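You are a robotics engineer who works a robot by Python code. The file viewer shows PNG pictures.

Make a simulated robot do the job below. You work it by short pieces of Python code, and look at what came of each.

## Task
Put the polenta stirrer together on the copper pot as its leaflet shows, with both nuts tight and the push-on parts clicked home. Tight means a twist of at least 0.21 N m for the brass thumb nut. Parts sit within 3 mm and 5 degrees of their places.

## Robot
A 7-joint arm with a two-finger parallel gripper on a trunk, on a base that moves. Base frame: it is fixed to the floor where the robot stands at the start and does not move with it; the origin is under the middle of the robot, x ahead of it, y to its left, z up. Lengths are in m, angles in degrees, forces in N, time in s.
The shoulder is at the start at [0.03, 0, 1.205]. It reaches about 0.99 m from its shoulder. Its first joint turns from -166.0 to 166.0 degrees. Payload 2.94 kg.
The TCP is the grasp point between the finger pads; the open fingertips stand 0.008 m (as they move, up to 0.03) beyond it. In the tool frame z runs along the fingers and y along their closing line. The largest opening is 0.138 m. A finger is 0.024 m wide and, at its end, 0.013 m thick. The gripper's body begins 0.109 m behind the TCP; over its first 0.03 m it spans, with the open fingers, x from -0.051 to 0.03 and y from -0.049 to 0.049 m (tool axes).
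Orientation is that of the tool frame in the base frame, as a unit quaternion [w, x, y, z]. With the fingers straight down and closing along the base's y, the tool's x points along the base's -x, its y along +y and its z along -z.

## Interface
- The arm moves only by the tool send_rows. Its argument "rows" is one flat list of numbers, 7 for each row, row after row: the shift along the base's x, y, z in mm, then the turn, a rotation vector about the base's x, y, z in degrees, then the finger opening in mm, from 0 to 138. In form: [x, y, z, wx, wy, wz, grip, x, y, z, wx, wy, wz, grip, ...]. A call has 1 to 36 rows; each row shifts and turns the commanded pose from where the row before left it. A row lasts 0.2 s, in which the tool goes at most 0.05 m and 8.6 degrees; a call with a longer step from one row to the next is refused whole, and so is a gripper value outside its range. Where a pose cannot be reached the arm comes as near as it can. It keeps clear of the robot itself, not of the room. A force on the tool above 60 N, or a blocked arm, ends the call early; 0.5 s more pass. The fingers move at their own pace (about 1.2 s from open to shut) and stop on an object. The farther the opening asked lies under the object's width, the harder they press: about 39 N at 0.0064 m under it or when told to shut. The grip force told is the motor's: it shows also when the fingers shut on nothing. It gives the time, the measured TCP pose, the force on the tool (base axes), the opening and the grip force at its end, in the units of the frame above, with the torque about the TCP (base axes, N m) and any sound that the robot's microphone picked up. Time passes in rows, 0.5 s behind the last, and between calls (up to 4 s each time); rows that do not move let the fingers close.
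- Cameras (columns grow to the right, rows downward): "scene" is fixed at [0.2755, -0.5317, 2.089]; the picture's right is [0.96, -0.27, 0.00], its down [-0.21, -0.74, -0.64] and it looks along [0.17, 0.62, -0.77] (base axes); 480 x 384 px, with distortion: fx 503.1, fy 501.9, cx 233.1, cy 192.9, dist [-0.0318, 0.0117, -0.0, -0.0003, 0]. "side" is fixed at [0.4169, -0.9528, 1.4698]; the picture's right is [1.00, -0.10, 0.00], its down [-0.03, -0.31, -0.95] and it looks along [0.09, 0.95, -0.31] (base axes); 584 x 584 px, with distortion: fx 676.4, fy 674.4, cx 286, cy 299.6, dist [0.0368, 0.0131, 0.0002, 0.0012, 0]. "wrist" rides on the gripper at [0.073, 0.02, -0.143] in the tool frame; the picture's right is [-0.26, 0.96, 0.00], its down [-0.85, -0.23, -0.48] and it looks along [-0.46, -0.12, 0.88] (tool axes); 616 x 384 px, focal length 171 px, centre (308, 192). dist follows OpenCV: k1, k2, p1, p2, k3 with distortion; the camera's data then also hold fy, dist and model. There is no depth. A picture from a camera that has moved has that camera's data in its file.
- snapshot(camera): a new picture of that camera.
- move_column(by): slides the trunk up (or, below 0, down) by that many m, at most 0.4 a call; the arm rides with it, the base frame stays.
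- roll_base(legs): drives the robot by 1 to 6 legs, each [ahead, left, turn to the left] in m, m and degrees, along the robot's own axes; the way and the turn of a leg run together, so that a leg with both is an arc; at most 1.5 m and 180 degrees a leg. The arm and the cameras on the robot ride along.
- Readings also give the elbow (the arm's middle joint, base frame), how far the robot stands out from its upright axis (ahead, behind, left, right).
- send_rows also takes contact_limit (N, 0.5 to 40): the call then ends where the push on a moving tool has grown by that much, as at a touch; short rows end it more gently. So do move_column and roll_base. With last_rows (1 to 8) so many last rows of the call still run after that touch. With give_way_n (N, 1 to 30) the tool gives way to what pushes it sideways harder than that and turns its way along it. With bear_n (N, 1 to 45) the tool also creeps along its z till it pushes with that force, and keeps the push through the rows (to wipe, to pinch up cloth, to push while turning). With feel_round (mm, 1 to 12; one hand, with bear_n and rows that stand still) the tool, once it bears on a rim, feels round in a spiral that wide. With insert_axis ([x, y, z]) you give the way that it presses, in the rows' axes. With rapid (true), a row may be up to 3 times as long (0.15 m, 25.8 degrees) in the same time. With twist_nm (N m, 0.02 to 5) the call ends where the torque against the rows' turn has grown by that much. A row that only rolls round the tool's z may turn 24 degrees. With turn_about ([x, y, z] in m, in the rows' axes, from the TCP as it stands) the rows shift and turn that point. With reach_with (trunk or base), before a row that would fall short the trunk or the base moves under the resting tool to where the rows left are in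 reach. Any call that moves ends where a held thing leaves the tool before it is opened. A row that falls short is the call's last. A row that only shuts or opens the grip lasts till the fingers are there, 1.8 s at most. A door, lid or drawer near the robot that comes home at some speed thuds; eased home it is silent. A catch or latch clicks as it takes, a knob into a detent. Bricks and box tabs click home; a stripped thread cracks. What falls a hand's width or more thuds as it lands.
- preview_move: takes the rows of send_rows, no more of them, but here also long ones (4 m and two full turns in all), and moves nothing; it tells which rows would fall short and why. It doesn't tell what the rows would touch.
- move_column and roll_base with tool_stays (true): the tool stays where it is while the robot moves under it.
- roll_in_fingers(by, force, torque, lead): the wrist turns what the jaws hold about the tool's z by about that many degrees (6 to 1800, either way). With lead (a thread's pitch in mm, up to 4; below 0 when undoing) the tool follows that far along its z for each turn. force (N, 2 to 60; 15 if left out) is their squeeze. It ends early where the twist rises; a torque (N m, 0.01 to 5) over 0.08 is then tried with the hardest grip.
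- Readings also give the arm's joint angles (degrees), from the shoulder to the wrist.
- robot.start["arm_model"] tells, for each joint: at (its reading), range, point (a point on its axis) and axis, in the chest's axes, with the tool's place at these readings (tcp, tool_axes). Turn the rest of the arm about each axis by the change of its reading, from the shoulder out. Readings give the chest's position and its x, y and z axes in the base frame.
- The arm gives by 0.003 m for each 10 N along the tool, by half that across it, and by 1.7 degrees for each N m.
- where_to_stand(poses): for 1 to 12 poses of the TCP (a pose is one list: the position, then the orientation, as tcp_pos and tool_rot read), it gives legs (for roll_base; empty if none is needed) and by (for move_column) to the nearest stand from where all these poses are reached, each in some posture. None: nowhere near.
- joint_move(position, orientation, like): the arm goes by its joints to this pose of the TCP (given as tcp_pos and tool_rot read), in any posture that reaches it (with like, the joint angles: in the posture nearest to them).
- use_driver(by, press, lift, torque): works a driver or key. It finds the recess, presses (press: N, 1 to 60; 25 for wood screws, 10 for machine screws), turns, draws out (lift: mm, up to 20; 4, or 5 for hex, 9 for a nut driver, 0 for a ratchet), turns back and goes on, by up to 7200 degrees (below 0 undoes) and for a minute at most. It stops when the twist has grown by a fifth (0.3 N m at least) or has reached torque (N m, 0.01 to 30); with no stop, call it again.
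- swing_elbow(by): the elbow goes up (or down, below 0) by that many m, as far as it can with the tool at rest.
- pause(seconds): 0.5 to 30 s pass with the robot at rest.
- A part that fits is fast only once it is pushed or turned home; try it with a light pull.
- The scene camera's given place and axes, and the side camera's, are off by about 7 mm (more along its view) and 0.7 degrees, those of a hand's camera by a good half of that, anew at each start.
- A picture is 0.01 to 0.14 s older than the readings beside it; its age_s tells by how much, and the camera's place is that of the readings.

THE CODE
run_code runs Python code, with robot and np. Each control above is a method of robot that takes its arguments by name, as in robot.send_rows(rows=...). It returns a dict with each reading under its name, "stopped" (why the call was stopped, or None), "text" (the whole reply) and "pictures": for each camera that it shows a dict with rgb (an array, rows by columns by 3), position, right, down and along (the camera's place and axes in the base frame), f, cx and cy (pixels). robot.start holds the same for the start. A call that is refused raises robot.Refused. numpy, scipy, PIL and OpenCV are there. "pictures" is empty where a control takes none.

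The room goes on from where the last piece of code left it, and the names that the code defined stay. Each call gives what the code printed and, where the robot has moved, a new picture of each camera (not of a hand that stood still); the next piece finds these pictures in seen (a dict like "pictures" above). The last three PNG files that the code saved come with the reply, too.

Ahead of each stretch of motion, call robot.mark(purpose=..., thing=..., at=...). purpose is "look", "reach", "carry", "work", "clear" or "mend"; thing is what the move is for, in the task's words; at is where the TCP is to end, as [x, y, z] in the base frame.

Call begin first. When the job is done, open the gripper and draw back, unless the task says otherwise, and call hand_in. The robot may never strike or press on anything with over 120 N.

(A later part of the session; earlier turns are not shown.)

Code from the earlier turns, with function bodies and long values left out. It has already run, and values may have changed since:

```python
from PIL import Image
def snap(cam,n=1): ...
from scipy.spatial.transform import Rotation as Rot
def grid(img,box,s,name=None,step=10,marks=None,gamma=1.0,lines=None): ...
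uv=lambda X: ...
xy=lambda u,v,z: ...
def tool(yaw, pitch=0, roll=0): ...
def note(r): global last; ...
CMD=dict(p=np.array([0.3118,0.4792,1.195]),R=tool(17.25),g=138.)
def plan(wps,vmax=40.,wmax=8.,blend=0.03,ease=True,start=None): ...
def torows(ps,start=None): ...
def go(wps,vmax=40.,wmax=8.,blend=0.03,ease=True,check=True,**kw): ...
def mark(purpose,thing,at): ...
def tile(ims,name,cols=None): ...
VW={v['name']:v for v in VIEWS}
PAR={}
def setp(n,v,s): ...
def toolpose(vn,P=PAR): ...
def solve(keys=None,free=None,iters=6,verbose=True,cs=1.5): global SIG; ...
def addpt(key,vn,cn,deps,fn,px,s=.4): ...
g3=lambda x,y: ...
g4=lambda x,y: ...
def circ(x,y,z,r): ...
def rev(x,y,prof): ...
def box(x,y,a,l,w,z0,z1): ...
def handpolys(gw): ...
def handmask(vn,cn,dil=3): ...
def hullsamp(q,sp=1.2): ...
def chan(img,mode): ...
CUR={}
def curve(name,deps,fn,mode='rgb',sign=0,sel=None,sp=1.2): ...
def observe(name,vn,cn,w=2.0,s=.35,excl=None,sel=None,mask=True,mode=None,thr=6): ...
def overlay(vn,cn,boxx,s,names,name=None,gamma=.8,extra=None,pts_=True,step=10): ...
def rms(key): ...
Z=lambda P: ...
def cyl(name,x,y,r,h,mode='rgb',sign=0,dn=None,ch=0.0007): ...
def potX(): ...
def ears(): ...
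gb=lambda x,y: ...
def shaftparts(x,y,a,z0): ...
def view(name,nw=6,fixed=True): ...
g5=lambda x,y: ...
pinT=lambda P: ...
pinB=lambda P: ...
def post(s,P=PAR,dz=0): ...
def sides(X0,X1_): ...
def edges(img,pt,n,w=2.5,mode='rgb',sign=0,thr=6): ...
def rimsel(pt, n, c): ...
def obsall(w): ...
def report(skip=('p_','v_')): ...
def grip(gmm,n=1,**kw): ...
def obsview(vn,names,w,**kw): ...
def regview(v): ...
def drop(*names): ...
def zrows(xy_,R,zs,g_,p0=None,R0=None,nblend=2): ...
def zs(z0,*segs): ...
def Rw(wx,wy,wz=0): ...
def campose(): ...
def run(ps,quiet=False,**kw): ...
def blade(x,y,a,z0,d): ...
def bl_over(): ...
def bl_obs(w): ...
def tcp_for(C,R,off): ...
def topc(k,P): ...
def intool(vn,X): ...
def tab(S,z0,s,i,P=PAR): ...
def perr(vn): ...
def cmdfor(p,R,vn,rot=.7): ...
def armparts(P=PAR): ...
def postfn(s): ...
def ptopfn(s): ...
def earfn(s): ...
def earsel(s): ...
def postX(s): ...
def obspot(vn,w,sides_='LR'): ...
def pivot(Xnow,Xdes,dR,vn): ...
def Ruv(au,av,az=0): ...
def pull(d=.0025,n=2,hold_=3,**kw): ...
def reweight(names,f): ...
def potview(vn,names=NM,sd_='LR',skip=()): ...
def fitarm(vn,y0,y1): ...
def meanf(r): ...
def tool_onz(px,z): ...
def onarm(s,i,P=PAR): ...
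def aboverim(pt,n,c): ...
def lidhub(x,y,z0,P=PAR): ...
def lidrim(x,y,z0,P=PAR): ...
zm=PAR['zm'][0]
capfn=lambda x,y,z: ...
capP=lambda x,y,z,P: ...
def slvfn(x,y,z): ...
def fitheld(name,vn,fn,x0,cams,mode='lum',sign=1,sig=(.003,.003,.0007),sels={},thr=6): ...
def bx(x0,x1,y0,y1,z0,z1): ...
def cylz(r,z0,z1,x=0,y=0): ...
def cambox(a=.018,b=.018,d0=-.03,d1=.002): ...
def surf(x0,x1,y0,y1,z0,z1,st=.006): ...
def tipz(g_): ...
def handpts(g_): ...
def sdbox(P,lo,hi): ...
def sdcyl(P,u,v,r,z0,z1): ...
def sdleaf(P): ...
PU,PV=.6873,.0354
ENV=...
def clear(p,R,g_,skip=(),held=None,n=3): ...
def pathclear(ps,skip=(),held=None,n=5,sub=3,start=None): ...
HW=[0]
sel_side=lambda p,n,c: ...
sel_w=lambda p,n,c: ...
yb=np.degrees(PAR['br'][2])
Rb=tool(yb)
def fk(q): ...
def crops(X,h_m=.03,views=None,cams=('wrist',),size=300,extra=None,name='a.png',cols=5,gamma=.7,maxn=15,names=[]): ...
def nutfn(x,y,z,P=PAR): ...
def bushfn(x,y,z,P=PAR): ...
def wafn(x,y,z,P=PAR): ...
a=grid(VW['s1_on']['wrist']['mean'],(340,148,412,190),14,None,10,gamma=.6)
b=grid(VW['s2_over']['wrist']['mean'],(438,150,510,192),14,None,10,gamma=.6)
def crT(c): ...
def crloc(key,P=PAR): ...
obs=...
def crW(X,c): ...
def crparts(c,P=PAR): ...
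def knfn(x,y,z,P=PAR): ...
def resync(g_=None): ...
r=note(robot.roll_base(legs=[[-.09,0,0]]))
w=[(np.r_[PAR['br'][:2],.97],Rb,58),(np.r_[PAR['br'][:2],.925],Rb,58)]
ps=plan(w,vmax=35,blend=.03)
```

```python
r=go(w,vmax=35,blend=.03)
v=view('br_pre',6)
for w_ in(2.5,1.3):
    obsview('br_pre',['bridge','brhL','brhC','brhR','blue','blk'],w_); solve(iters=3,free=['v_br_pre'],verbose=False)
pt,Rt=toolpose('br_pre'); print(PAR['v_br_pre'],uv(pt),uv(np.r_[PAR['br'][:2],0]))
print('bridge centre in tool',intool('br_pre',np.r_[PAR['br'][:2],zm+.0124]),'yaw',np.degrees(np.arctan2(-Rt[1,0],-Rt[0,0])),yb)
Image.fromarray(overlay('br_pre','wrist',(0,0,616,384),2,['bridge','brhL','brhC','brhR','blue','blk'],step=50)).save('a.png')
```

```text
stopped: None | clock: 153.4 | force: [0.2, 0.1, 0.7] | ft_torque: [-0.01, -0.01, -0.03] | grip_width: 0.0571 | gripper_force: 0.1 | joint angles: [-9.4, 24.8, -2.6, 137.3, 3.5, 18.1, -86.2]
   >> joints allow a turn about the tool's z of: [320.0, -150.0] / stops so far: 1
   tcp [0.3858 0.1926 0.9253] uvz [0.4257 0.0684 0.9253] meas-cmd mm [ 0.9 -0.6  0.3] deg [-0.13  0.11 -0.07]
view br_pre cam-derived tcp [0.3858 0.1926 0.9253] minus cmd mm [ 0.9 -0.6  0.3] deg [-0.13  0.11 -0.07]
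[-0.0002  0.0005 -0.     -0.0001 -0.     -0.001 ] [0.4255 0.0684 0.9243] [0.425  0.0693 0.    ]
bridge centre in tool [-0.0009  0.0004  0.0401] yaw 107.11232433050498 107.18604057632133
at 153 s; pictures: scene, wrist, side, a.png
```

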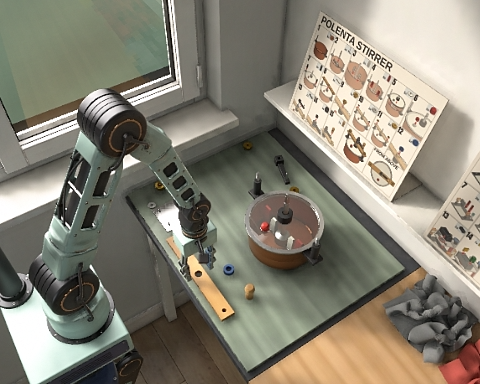

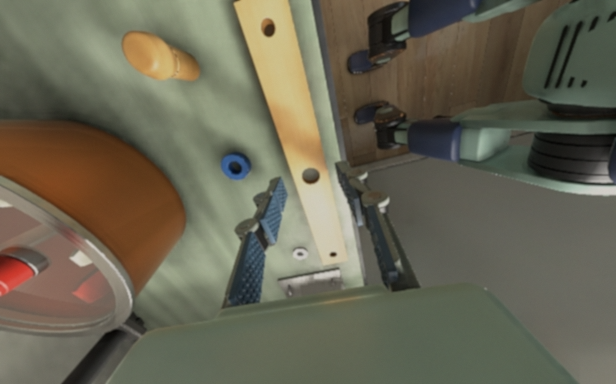

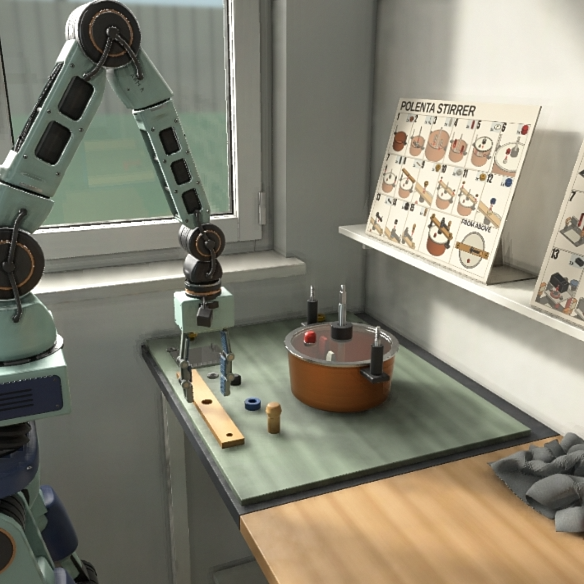

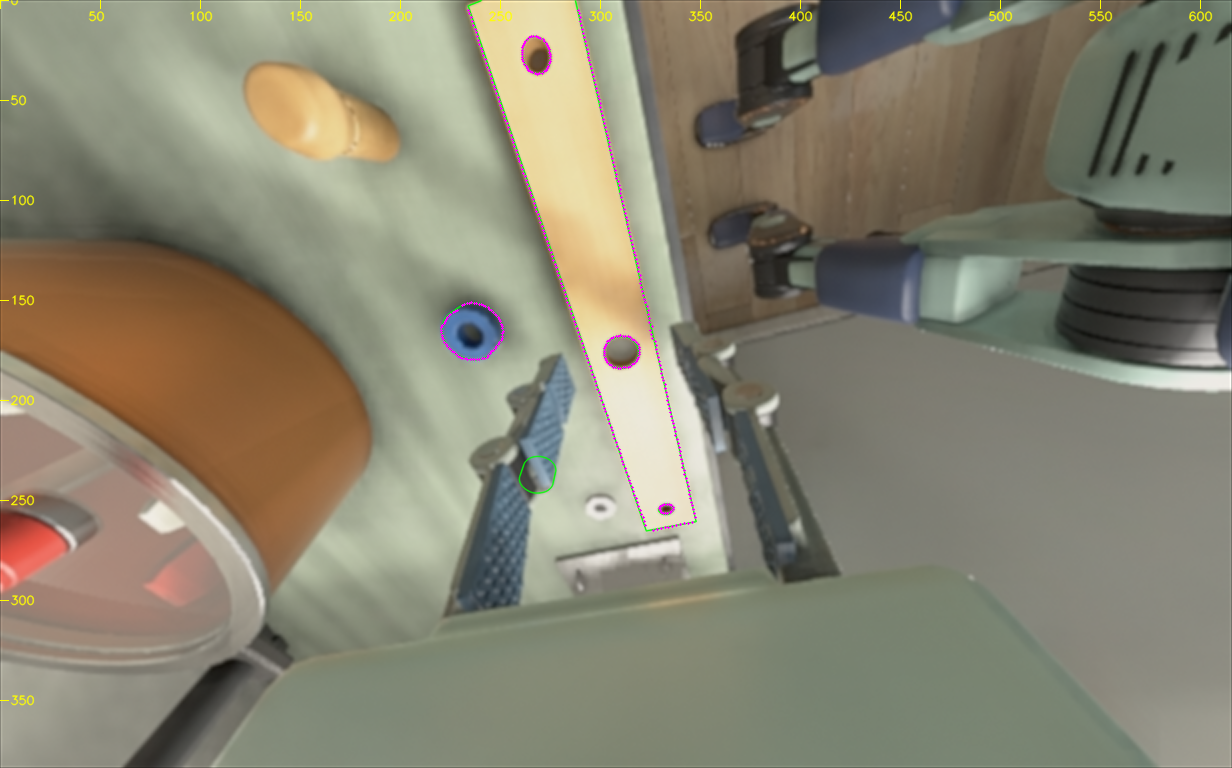

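```python
d=np.r_[PAR['br'][:2],zm+.0317]-pt
r=go([(CMD['p']+d*[.7,.7,1],Rb,58)],vmax=10)
r=grip(0)
v=view('br_grip',6)
setp('brh',[*PAR['br'][:2],zm,PAR['br'][2],0,0],[.003,.003,.001,.02,.01,.01])
def brloc(P=PAR):
    l,w_,h,s,rc,rs=P['brd']
    return dict(b=bx(-l/2,l/2,-w_/2,w_/2,0,h),L=circ(s,0,h,rs),R=circ(-s,0,h,rs),C=circ(0,0,h,rc))
for k,src in (('b','bridge'),('L','brhL'),('R','brhR'),('C','brhC')):
    curve('hb'+k,['brh'],lambda P,k=k:crW(brloc(P)[k],P['brh']),CUR[src]['mode'],CUR[src]['sign'],sp=CUR[src]['sp'])
    print(src,CUR[src]['mode'],CUR[src]['sign'],np.abs(CUR[src]['fn'](PAR).mean(0)-CUR['hb'+k]['fn'](PAR).mean(0)).max())
for w_ in(2.5,1.3):
    obsview('br_grip',['blue','hbb','hbL','hbR','hbC'],w_); solve(iters=3,free=['brh'],verbose=False)
pt,Rt=toolpose('br_grip'); print(intool('br_grip',PAR['brh'][:3]),np.degrees(PAR['brh'][3:]),np.degrees(np.arctan2(-Rt[1,0],-Rt[0,0])),np.round(SIG['brh']*1e3,2))
Image.fromarray(overlay('br_grip','wrist',(180,0,420,300),4,['hbb','hbL','hbR','hbC','blue'],step=50)).save('a.png')
```

```text
stopped: None | clock: 154.6 | force: [0.6, -0.1, 0.7] | ft_torque: [0.01, 0.07, -0.01] | grip_width: 0.0571 | gripper_force: 0.1 | joint angles: [-9.1, 28.5, -2.0, 137.1, 3.7, 14.5, -86.0]
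   >> joints allow a turn about the tool's z of: [320.0, -150.0] / stops so far: 1
   tcp [0.3852 0.1943 0.9041] uvz [0.4257 0.0703 0.9041] meas-cmd mm [ 0.8  0.6 -0.1] deg [-0.24  0.17 -0.12]
stopped: None | clock: 155.3 | force: [0.4, -0.2, 1.0] | ft_torque: [0.04, -0.02, 0.03] | grip_width: 0.0398 | gripper_force: 38.9 | joint angles: [-9.1, 28.5, -1.9, 137.2, 3.6, 14.4, -86.0]
   >> mean force: [0.08, 0.03, 0.08] / joints allow a turn about the tool's z of: [320.0, -150.0] / stops so far: 1
   tcp [0.3853 0.1943 0.904 ] uvz [0.4258 0.0702 0.904 ] meas-cmd mm [ 1.   0.6 -0.2] deg [-0.22  0.14 -0.11]
view br_grip cam-derived tcp [0.3853 0.1943 0.904 ] minus cmd mm [ 1.   0.6 -0.2] deg [-0.22  0.14 -0.11]
bridge rgb 0 5.551115123125783e-17
brhL lum 1 1.1102230246251565e-16
brhR lum 1 1.1102230246251565e-16
brhC lum 1 1.6653345369377348e-16
[0.0006 0.0002 0.0321] [107.3202   0.0958  -0.3262] 107.07948312934438 [0.11 0.06 0.11 0.42 1.29 7.77]
at 155 s; pictures: scene, wrist, side, a.png
```

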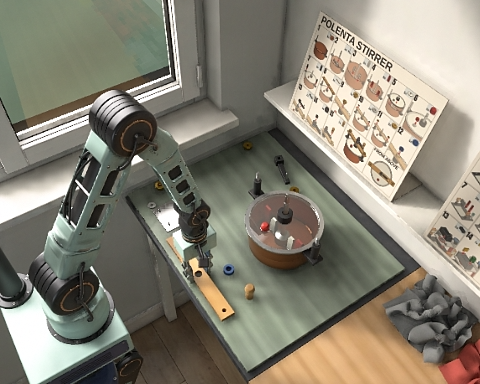

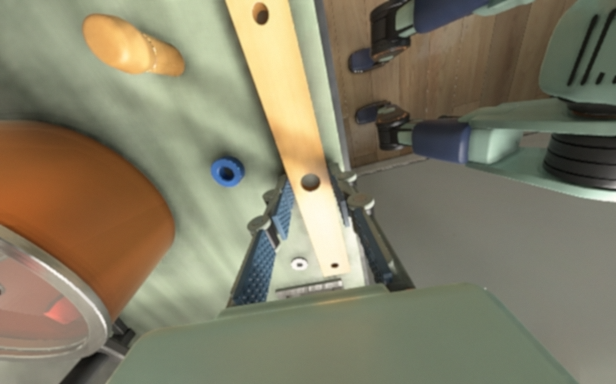

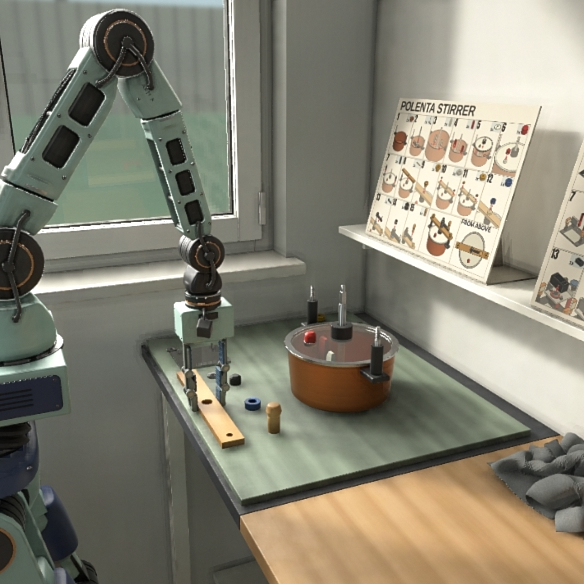

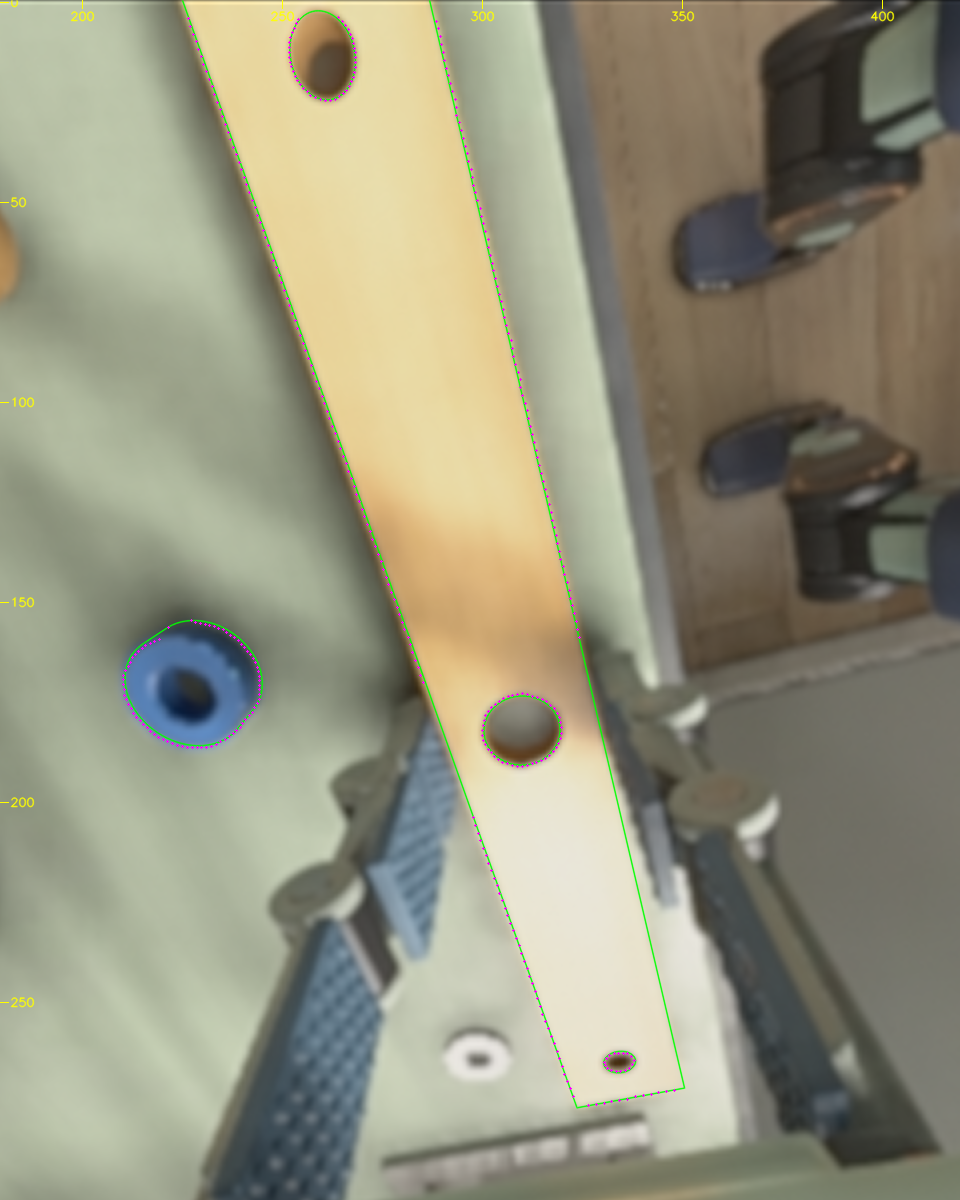

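```python
offb=intool('br_grip',PAR['brh'][:3]); dyaw=np.degrees(PAR['brh'][3])-np.degrees(np.arctan2(-Rt[1,0],-Rt[0,0]))
yp=np.degrees(PAR['pota'][0]); Rb2=tool(yp-dyaw+.1); print(yp,dyaw)
heldb=(crW(surf(-.152,.152,-.02,.02,0,.0124,.008),PAR['brh'])-pt)@Rt
tgt=tcp_for(np.r_[PAR['pot'],1.098],Rb2,offb)
p0=CMD['p'].copy()
w=[(p0+xy(.004,0,.075),Rb,0),(xy(.60,.042,1.14),Rb2,0),(tgt,Rb2,0)]
HW[0]=39.8; ps=plan(w,vmax=32,blend=.035); print(len(ps),pathclear(ps,held=heldb,n=5,skip=[('held','mat')]))
mark('carry','wooden bridge',[tgt[0],tgt[1],1.053])
r=go(w,vmax=32,blend=.035)
v=view('br_over',6)
Image.fromarray(overlay('br_over','wrist',(0,0,616,384),2,['earL','earR','ptopL','ptopR'],step=50)).save('a.png')
Image.fromarray(overlay('br_over','side',(280,220,420,390),6,['ptopL','ptopR'],step=20)).save('b.png')
```

```text
107.18061882377422 0.2406943170093001
15 [(6.4, 0, 'tips', 'mat'), (7.0, 14, 'held', 'shaft'), (10.4, 13, 'tips', 'shaft'), (28.4, 0, 'knuck', 'mat'), (32.3, 13, 'knuck', 'shaft')]
stopped: None | clock: 158.7 | force: [-0.1, 0.3, -0.6] | ft_torque: [0.03, -0.02, 0.0] | grip_width: 0.0398 | gripper_force: 38.5 | joint angles: [-4.0, 35.8, -5.3, 72.5, 3.2, 72.0, -91.2]
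   >> joints allow a turn about the tool's z of: [290.0, -90.0] / stops so far: 1
   tcp [0.6453 0.2396 1.1318] uvz [0.6874 0.0357 1.1318] meas-cmd mm [-0.  -0.3  1.7] deg [-0.16  0.19  0.07]
view br_over cam-derived tcp [0.6453 0.2396 1.1318] minus cmd mm [-0.  -0.3  1.7] deg [-0.16  0.19  0.07]
at 159 s; pictures: scene, wrist, side, a.png, b.png
```

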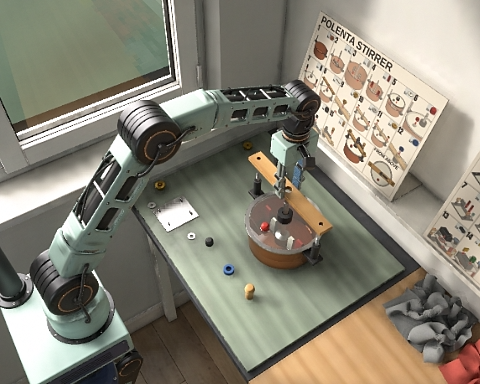

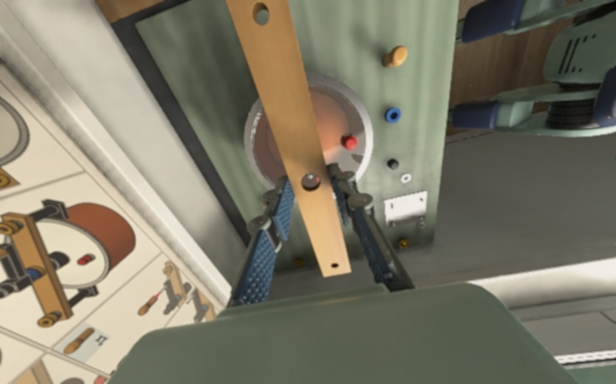

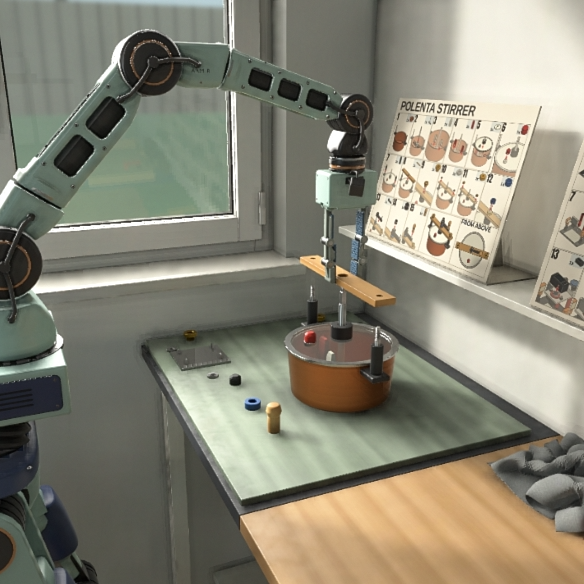

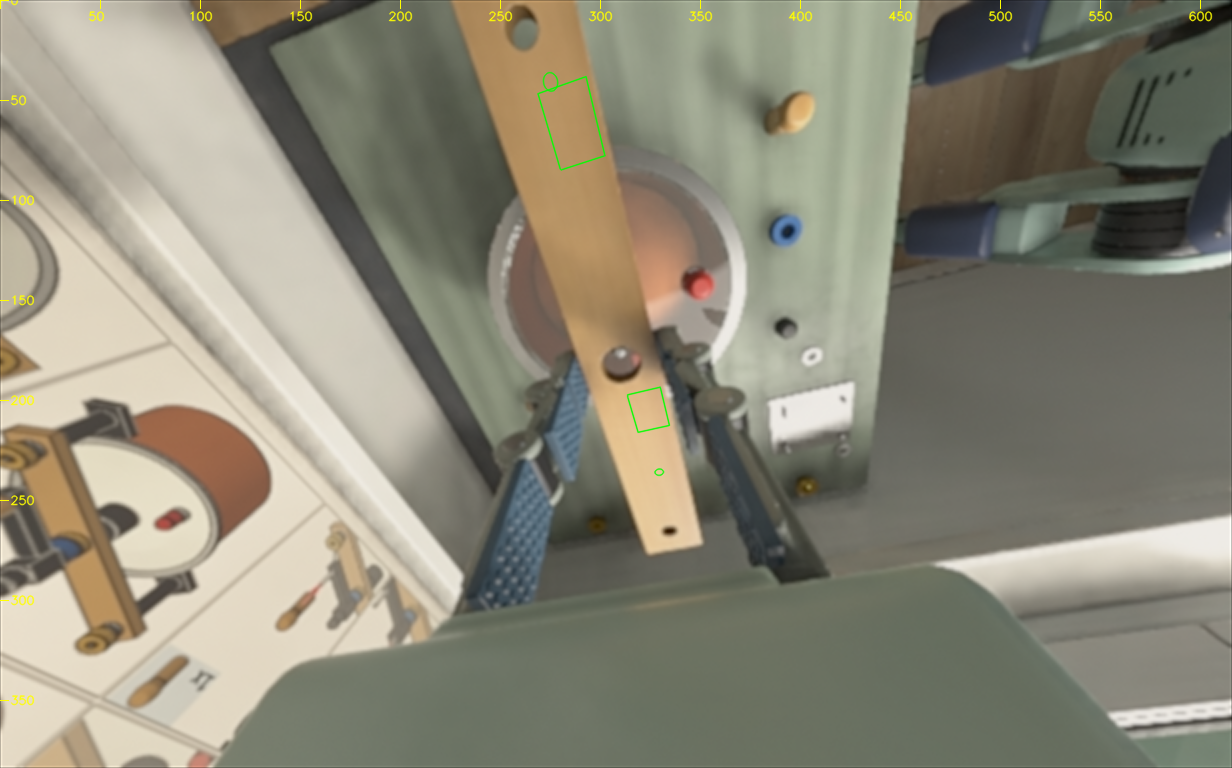

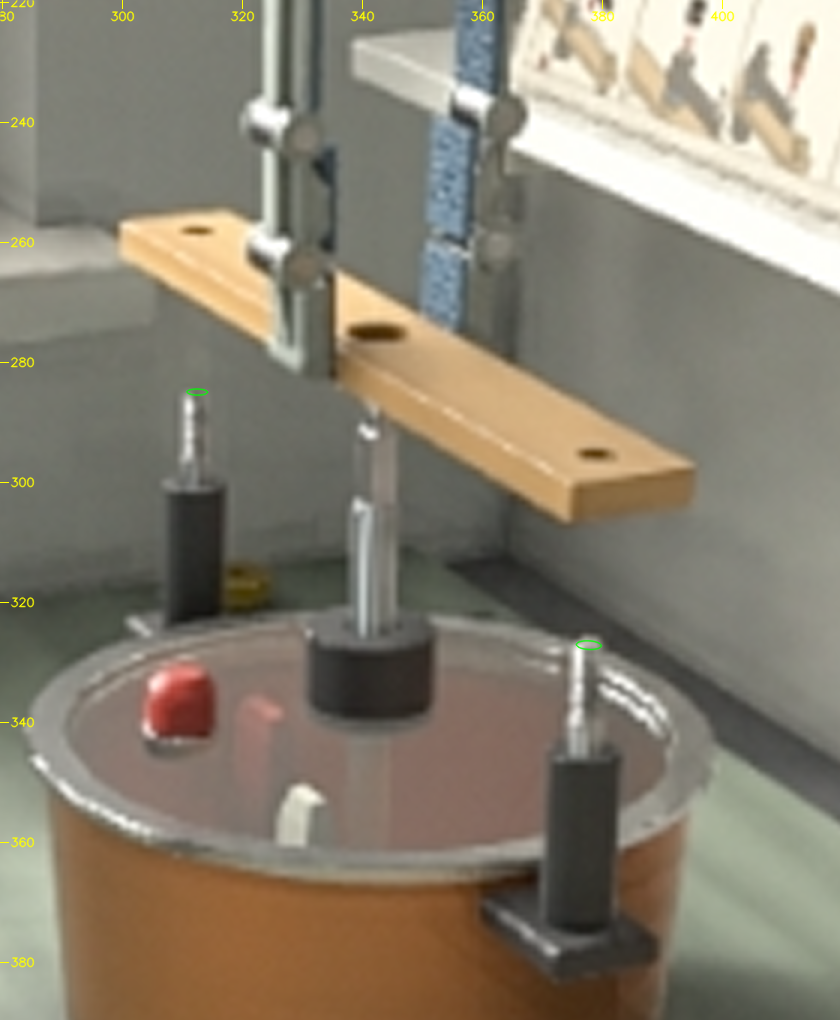

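```python
def wa_any(vn,k,w): 
    old=CUR[k]['sign']; CUR[k]['sign']=0; n=observe(k,vn,'wrist',w,thr=4); CUR[k]['sign']=old; return n
def reg(vn,names,ws=(2.5,1.3)):
    for w_ in ws:
        for k in names:
            if k in('wa1','wa2'): wa_any(vn,k,w_)
            elif k in('earL','earR'): obspot(vn,w_,k[-1])
            else: observe(k,vn,'wrist',w_,thr=2.5 if k in('bush','nut1','nut2') else 6,s=.5)
        solve(iters=4,free=['v_'+vn],verbose=False)
    pt,Rt=toolpose(vn); print('reg',vn,np.round(PAR['v_'+vn]*1e3,1),'tcp',uv(pt),'-cmd',np.round((pt-VW[vn]['cmd']['p'])*1e3,1),'yaw',round(np.degrees(np.arctan2(-Rt[1,0],-Rt[0,0])),2)); return pt,Rt
def fitbr(vn,side=True):
    pt,Rt=toolpose(vn); x=pt+Rt@offb
    setp('brh',[*x,np.arctan2(-Rt[1,0],-Rt[0,0])+np.radians(dyaw),0,0],[.002,.002,.001,.01,.01,.01]); drop('hbb','hbL','hbR','hbC')
    for w_ in(2.,1.2):
        obsview(vn,['hbb','hbL','hbR','hbC'],w_); solve(iters=3,free=['brh'],verbose=False)
    print('wrist: bridge',uv(PAR['brh'][:3]),np.degrees(PAR['brh'][3:]),'in tool',intool(vn,PAR['brh'][:3]))
    b=PAR['brh'].copy(); s=PAR['brd'][3]
    for sg,n in((1,'L'),(-1,'R')): print(' hole',n,'minus post (uvz mm)',np.round(uv(crW([sg*s,0,0],b)[0]-post(sg))*1e3,1))
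    return b
pt,Rt=reg('br_over',['blue','blk','wa1','bush','nut1'])
b=fitbr('br_over')
pin=circ(*PAR['st'],1.090,.004)
a=overlay('br_over','wrist',(290,160,330,200),16,['hbC'],extra=[pin,circ(*PAR['pot'],1.090,.004)],step=10)
b2=overlay('br_over','side',(295,245,400,335),7,['hbb','hbL','hbR','hbC'],extra=[pin],step=10)
tile([a,b2],'a.png')
```

```text
reg br_over [-0.7 -0.  -0.4 -0.5  0.  -0.4] tcp [0.687  0.0358 1.1314] -cmd [-0.5 -0.4  1.3] yaw 107.09
wrist: bridge [0.6865 0.0354 1.0993] [107.4006   0.1483  -0.3564] in tool [0.0003 0.0003 0.032 ]
 hole L minus post (uvz mm) [-1.3 -0.  46.1]
 hole R minus post (uvz mm) [-0.3 -0.  46.8]
at 159 s; pictures: a.png
```

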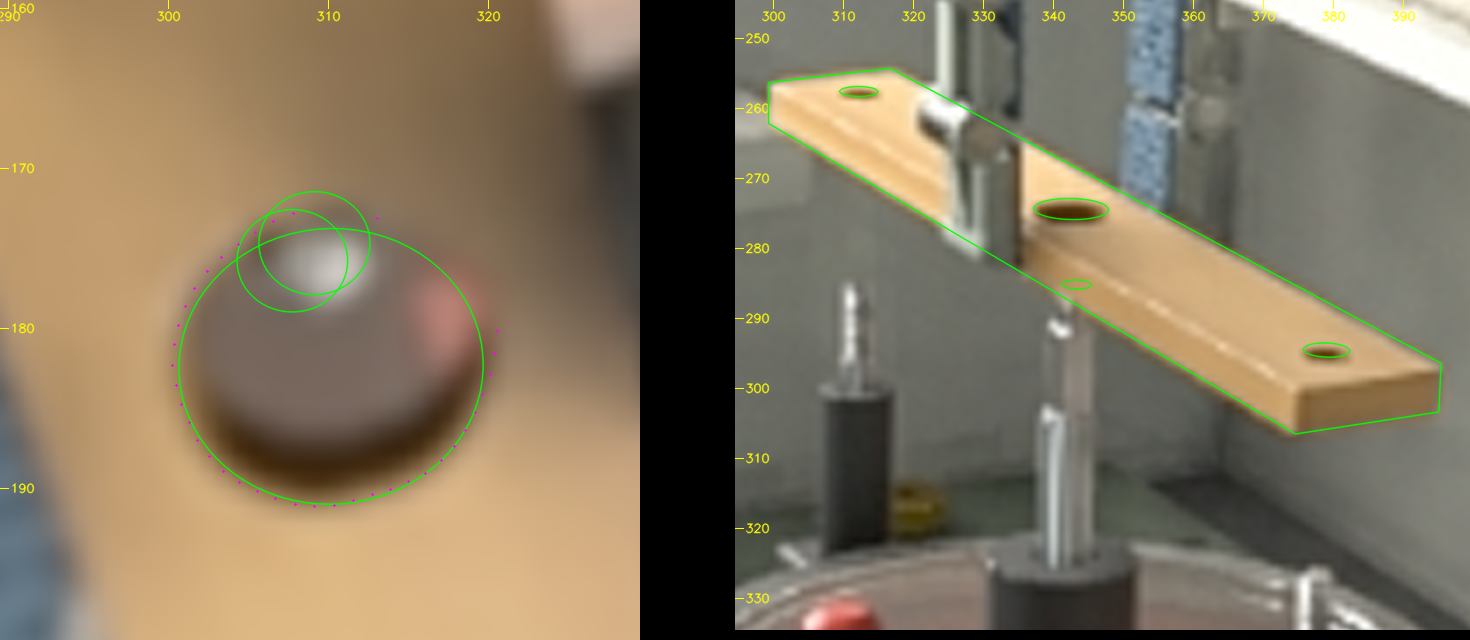

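```python
tg=CMD['p']+xy(.0008,0,0); Rb3=Rw(0,0,-.2)@Rb2; z0=CMD['p'][2]
r=run(zrows(tg,Rb3,zs(z0,(z0-.004,.004),(z0-.0405,.005)),0),contact_limit=5)
v=view('br_near',6)
pt,Rt=reg('br_near',['blue','blk','wa1','bush','nut1'])
b=fitbr('br_near')
S=snap('side',8)['mean']; VW['br_near']['side']['mean']=S
a=overlay('br_near','wrist',(245,0,285,40),14,['hbR','ptopR'],step=10)
b2=overlay('br_near','side',(295,265,400,355),8,['hbb','hbL','hbR','hbC','ptopL','ptopR'],step=10)
tile([a,b2],'a.png')
```

```text
stopped: None | clock: 160.9 | force: [0.2, -0.3, -0.7] | ft_torque: [-0.02, 0.01, -0.01] | grip_width: 0.0398 | gripper_force: 38.7 | joint angles: [-3.7, 38.0, -4.9, 75.7, 3.2, 66.6, -91.3]
   >> joints allow a turn about the tool's z of: [290.0, -110.0] / stops so far: 1
   tcp [0.6485 0.2401 1.0903] uvz [0.6906 0.0352 1.0903] meas-cmd mm [ 2.4 -0.1  0.8] deg [-0.12  0.02  0.26]
view br_near cam-derived tcp [0.6485 0.2401 1.0903] minus cmd mm [ 2.4 -0.1  0.8] deg [-0.12  0.02  0.26]
reg br_near [-0.9  1.2  0.  -1.2 -0.2  0.1] tcp [0.6893 0.0353 1.0903] -cmd [ 1.1 -0.3  0.8] yaw 107.1
wrist: bridge [0.6888 0.035  1.0585] [107.4653   0.1743  -0.5553] in tool [0.0003 0.0004 0.0319]
 hole L minus post (uvz mm) [ 0.8 -0.5  5.2]
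 hole R minus post (uvz mm) [ 2.1 -0.5  6. ]
at 161 s; pictures: scene, wrist, side, a.png
```

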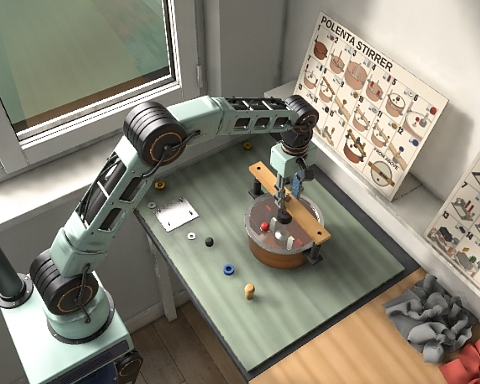

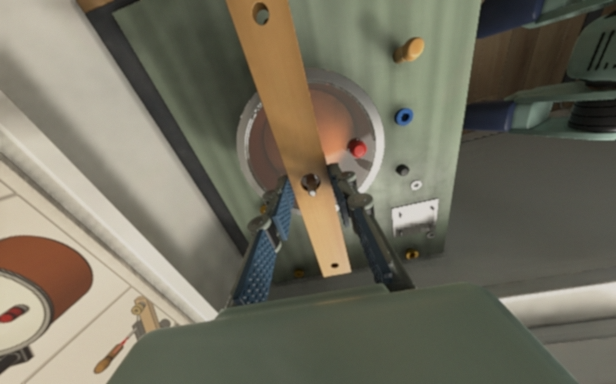

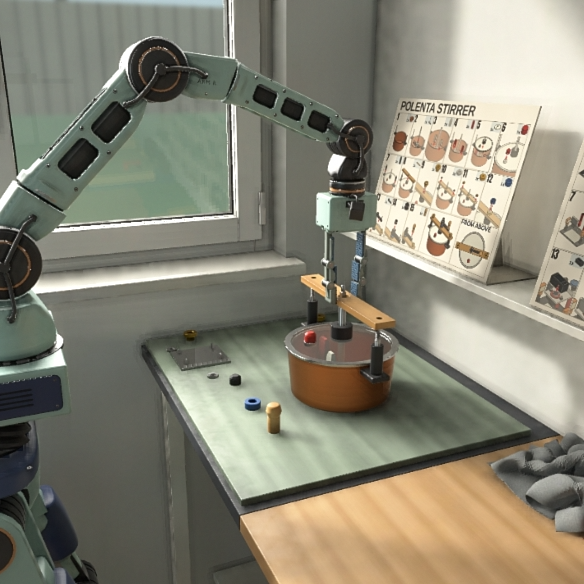

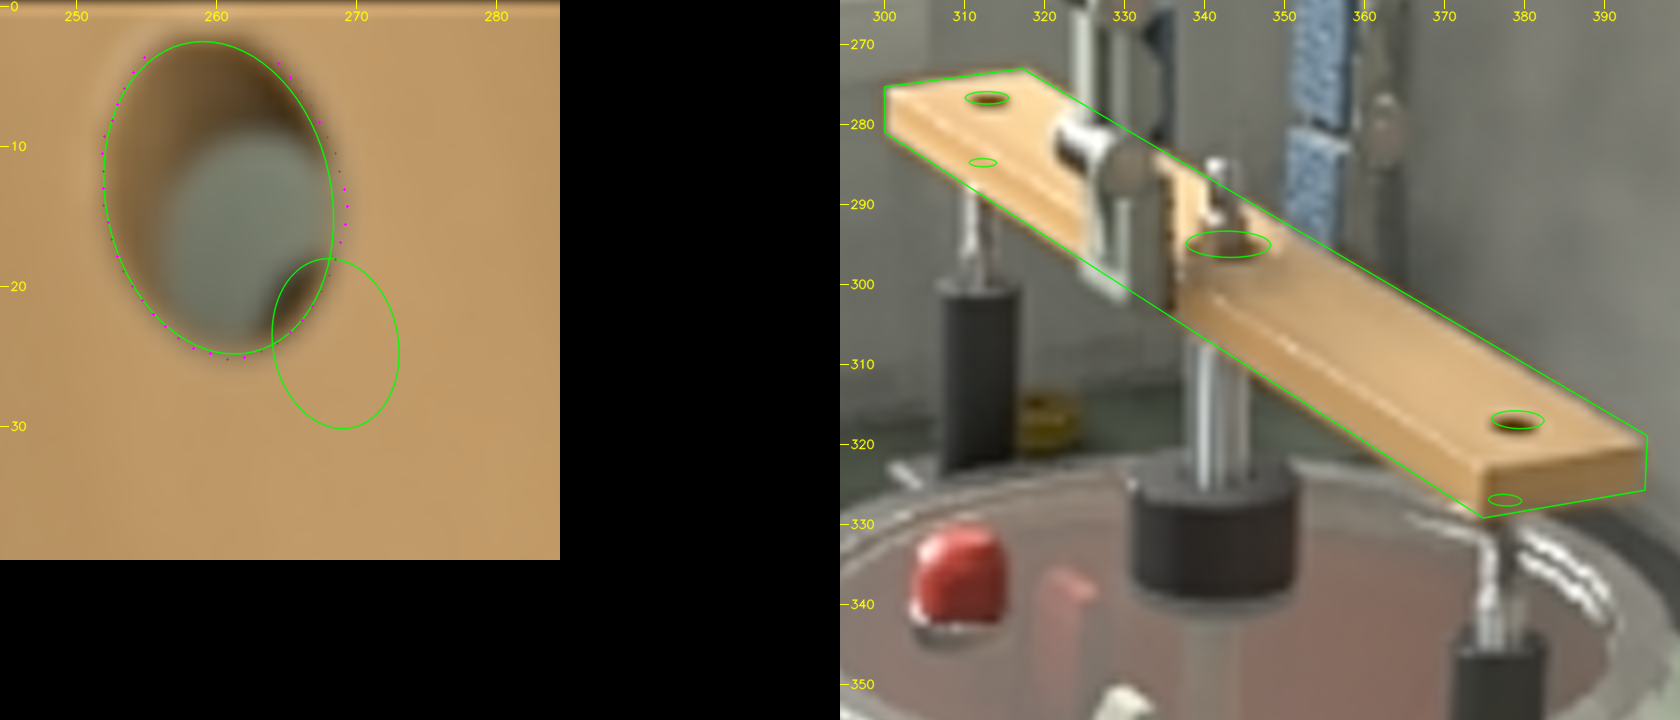

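```python
tg=CMD['p']+xy(-.0013,.0004,0); Rb4=Rw(0,0,-.2)@Rb3; z0=CMD['p'][2]; zend=z0-.038
r=run(zrows(tg,Rb4,zs(z0,(z0-.003,.001),(z0-.009,.002),(z0-.025,.004),(zend-.002,.0017)),0),contact_limit=6)
print(zend,CMD['p'][2])
```

```text
stopped: None | clock: 164.9 | force: [-0.4, -0.7, 3.7] | ft_torque: [0.02, 0.05, 0.3] | grip_width: 0.0398 | gripper_force: 39.1 | joint angles: [-4.7, 40.1, -6.1, 78.5, 4.4, 61.7, -91.7]
   >> joints allow a turn about the tool's z of: [300.0, -110.0] / stops so far: 1
   tcp [0.6451 0.2405 1.0523] uvz [0.6875 0.0366 1.0523] meas-cmd mm [0.4 0.4 2.8] deg [-0.12  0.01  0.1 ]
1.0515533022093901 1.0495533022093901
at 165 s; pictures: scene, wrist, side
```

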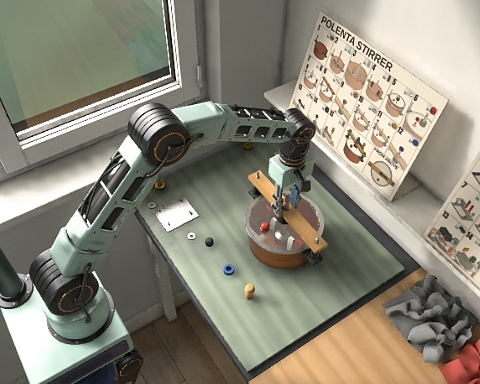

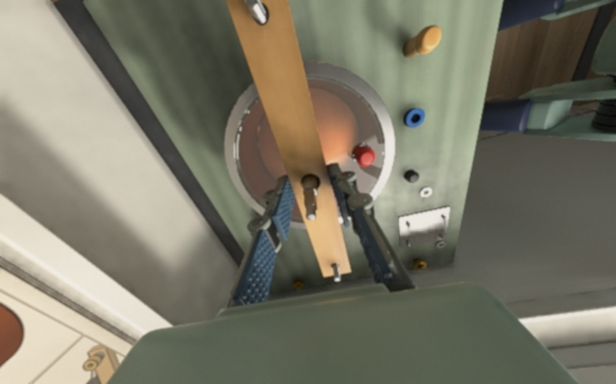

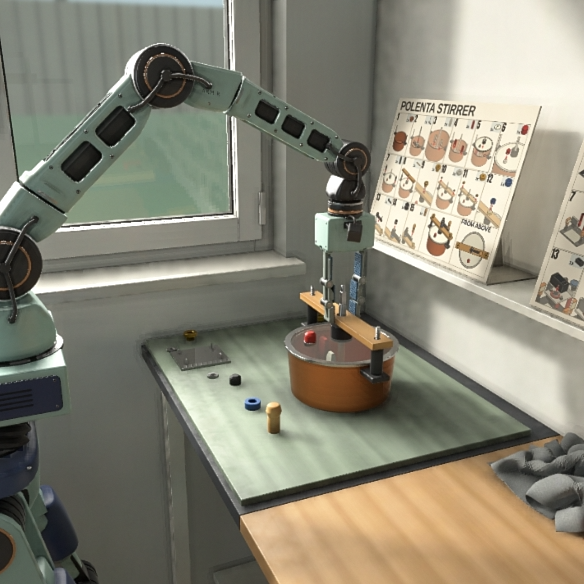

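```python
v=view('br_on',6)
pt,Rt=reg('br_on',['blue','blk','wa1','bush','nut1'])
b=fitbr('br_on'); BRON=b.copy()
ZB=1.0331
ENV['bridge']=lambda P:sdbox(P,[PU-.0205,PV-.153,1.02],[PU+.0205,PV+.153,ZB])
ENV['stand']=lambda P:sdbox(P,[.418,.243,.86],[.535,.35,.895])
ENV['knob']=lambda P:sdcyl(P,.507,-.061,.015,.86,.925)
ENV['blue']=lambda P:sdcyl(P,.504,.036,.015,.86,.887)
ENV['blk']=lambda P:sdcyl(P,.507,.146,.012,.86,.891)
FB=np.r_[PAR['bush'],zm+.0118]; offB=np.array([.0075,0,.030])
for pit in(25,28,30,32,35):
    R=tool(107.4,pit); print(pit,clear(tcp_for(FB,R,offB),R,46,n=4))
RB=tool(107.4,30); pg=tcp_for(FB,RB,offB); ax=RB[:,2]; p0=CMD['p'].copy()
w=[(p0+xy(0,.006,.05),Rb4,56),(xy(.675,.10,1.115),Rb4,54),(xy(.52,.30,1.075),tool(107.4,24),48),(pg-ax*.09,RB,46),(pg-ax*.025,RB,46)]
HW[0]=0; st=dict(CMD,g=56); ps=plan(w,vmax=40,blend=.035,start=st); print(len(ps),pathclear(ps,start=st,n=6)); print(robot.preview_move(rows=torows(ps))['text'])
Image.fromarray(overlay('br_on','side',(290,270,410,390),8,['hbb'],step=10)).save('a.png')
```

```text
view br_on cam-derived tcp [0.6451 0.2405 1.0523] minus cmd mm [0.4 0.4 2.8] deg [-0.12  0.01  0.1 ]
reg br_on [-0.4 -0.1  0.1 -0.3 -0.1 -0.1] tcp [0.6872 0.0366 1.0522] -cmd [0.1 0.2 2.6] yaw 106.75
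wrist: bridge [0.6867 0.036  1.0199] [107.206   -0.1676  -0.7658] in tool [0.0005 0.0005 0.0322]
 hole L minus post (uvz mm) [ -0.7   0.6 -32.6]
 hole R minus post (uvz mm) [ -0.6   0.6 -33.3]
25 [(10.0, 'tips', 'mat'), (10.8, 'black', 'sill'), (13.7, 'body', 'sill'), (19.0, 'knuck', 'sill')]
28 [(9.8, 'tips', 'mat'), (13.7, 'black', 'sill'), (21.1, 'body', 'sill'), (24.8, 'knuck', 'sill')]
30 [(9.6, 'tips', 'mat'), (16.8, 'black', 'sill'), (26.0, 'body', 'sill'), (27.7, 'knuck', 'mat')]
32 [(9.5, 'tips', 'mat'), (20.8, 'black', 'sill'), (27.1, 'knuck', 'mat'), (30.8, 'body', 'sill')]
35 [(9.3, 'tips', 'mat'), (26.2, 'knuck', 'mat'), (27.7, 'black', 'sill'), (37.9, 'knuck', 'sill')]
16 [(7.1, 0, 'tips', 'bridge'), (12.8, 0, 'tips', 'lid'), (16.0, 0, 'knuck', 'bridge'), (17.1, 2, 'knuck', 'shaft'), (17.6, 2, 'tips', 'shaft'), (22.4, 0, 'tips', 'redcap')]
every row is in reach
at 165 s; pictures: scene, wrist, side, a.png
```

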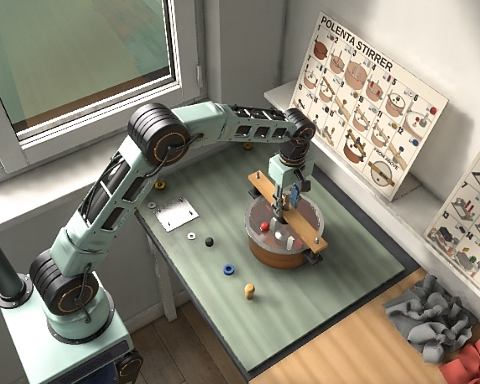

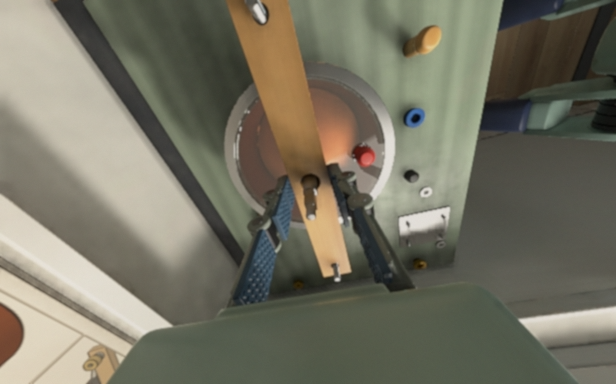

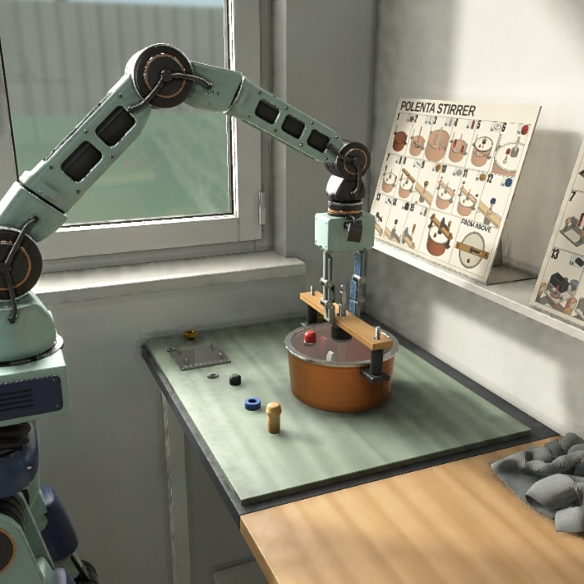

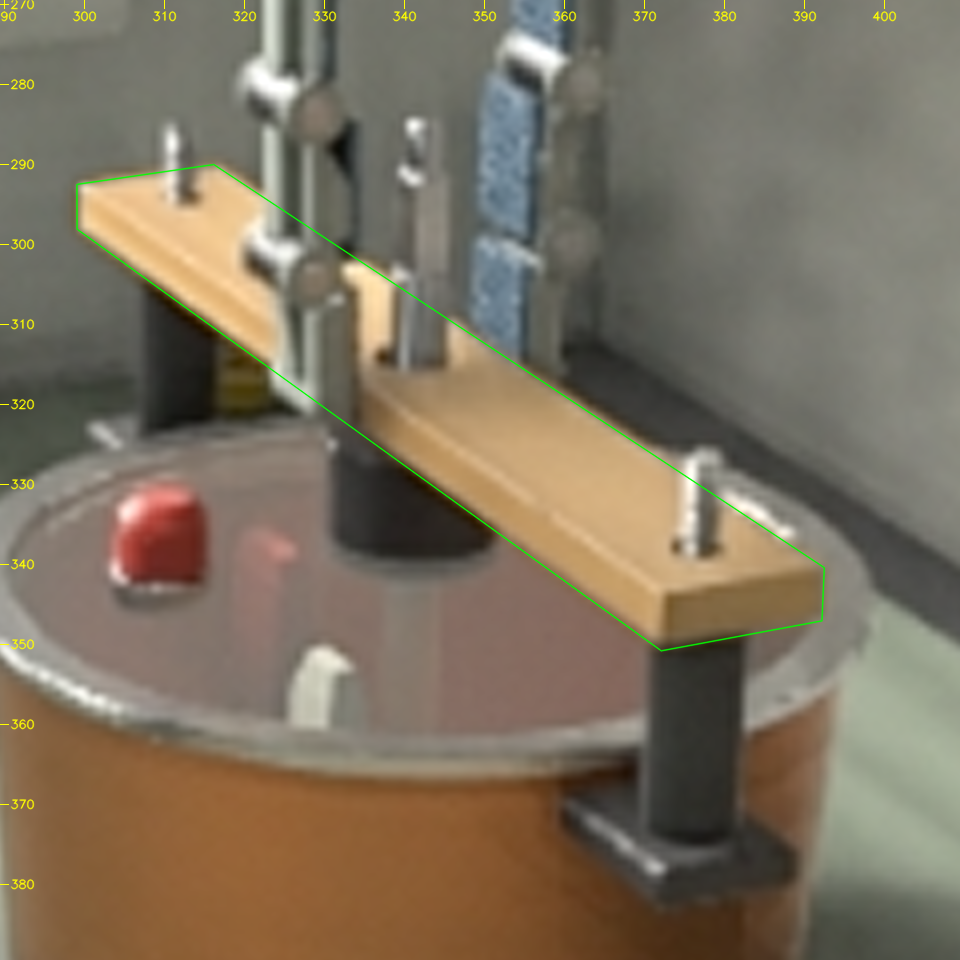

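```python
mark('clear','wooden bridge',w[0][0])
r=run([(CMD['p']+[0,0,.002],Rb4,56.)]); r=grip(56)
mark('reach','brass bush',pg)
r=go(w,vmax=40,blend=.035)
v=view('bu_pre',6)
Image.fromarray(overlay('bu_pre','wrist',(0,0,616,384),2,['bush','wa1','wa2','blk','blue'],step=50)).save('a.png')
```

```text
stopped: None | clock: 165.6 | force: [-0.8, -0.4, 0.4] | ft_torque: [0.01, -0.02, 0.03] | grip_width: 0.0565 | gripper_force: 0.1 | joint angles: [-4.7, 40.0, -6.1, 78.7, 4.4, 61.6, -91.7]
   >> joints allow a turn about the tool's z of: [290.0, -110.0] / stops so far: 1
   tcp [0.6444 0.2406 1.0516] uvz [0.6868 0.0369 1.0516] meas-cmd mm [-0.3  0.4  0. ] deg [-0.1   0.07  0.1 ]
stopped: None | clock: 165.9 | force: [0.5, 0.0, -0.5] | ft_torque: [0.0, -0.02, 0.02] | grip_width: 0.0565 | gripper_force: 0.1 | joint angles: [-4.7, 40.0, -6.1, 78.7, 4.4, 61.6, -91.7]
   >> mean force: [0.24, -0.06, 0.2] / joints allow a turn about the tool's z of: [290.0, -110.0] / stops so far: 1
   tcp [0.6444 0.2405 1.0517] uvz [0.6869 0.0368 1.0517] meas-cmd mm [-0.3  0.3  0.1] deg [-0.09  0.06  0.07]
stopped: None | clock: 169.6 | force: [0.5, -0.2, 0.3] | ft_torque: [0.04, 0.01, 0.01] | grip_width: 0.0461 | gripper_force: 0.1 | joint angles: [-12.4, 41.1, 22.4, 113.8, 43.3, 17.3, -103.0]
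   >> joints allow a turn about the tool's z of: [300.0, -170.0] / stops so far: 1
   tcp [0.3488 0.5217 0.9367] uvz [0.4888 0.3935 0.9367] meas-cmd mm [0.5 1.7 1.7] deg [-0.1  -0.12  0.03]
view bu_pre cam-derived tcp [0.3488 0.5217 0.9367] minus cmd mm [0.5 1.7 1.7] deg [-0.1  -0.12  0.03]
at 170 s; pictures: scene, wrist, side, a.png
```

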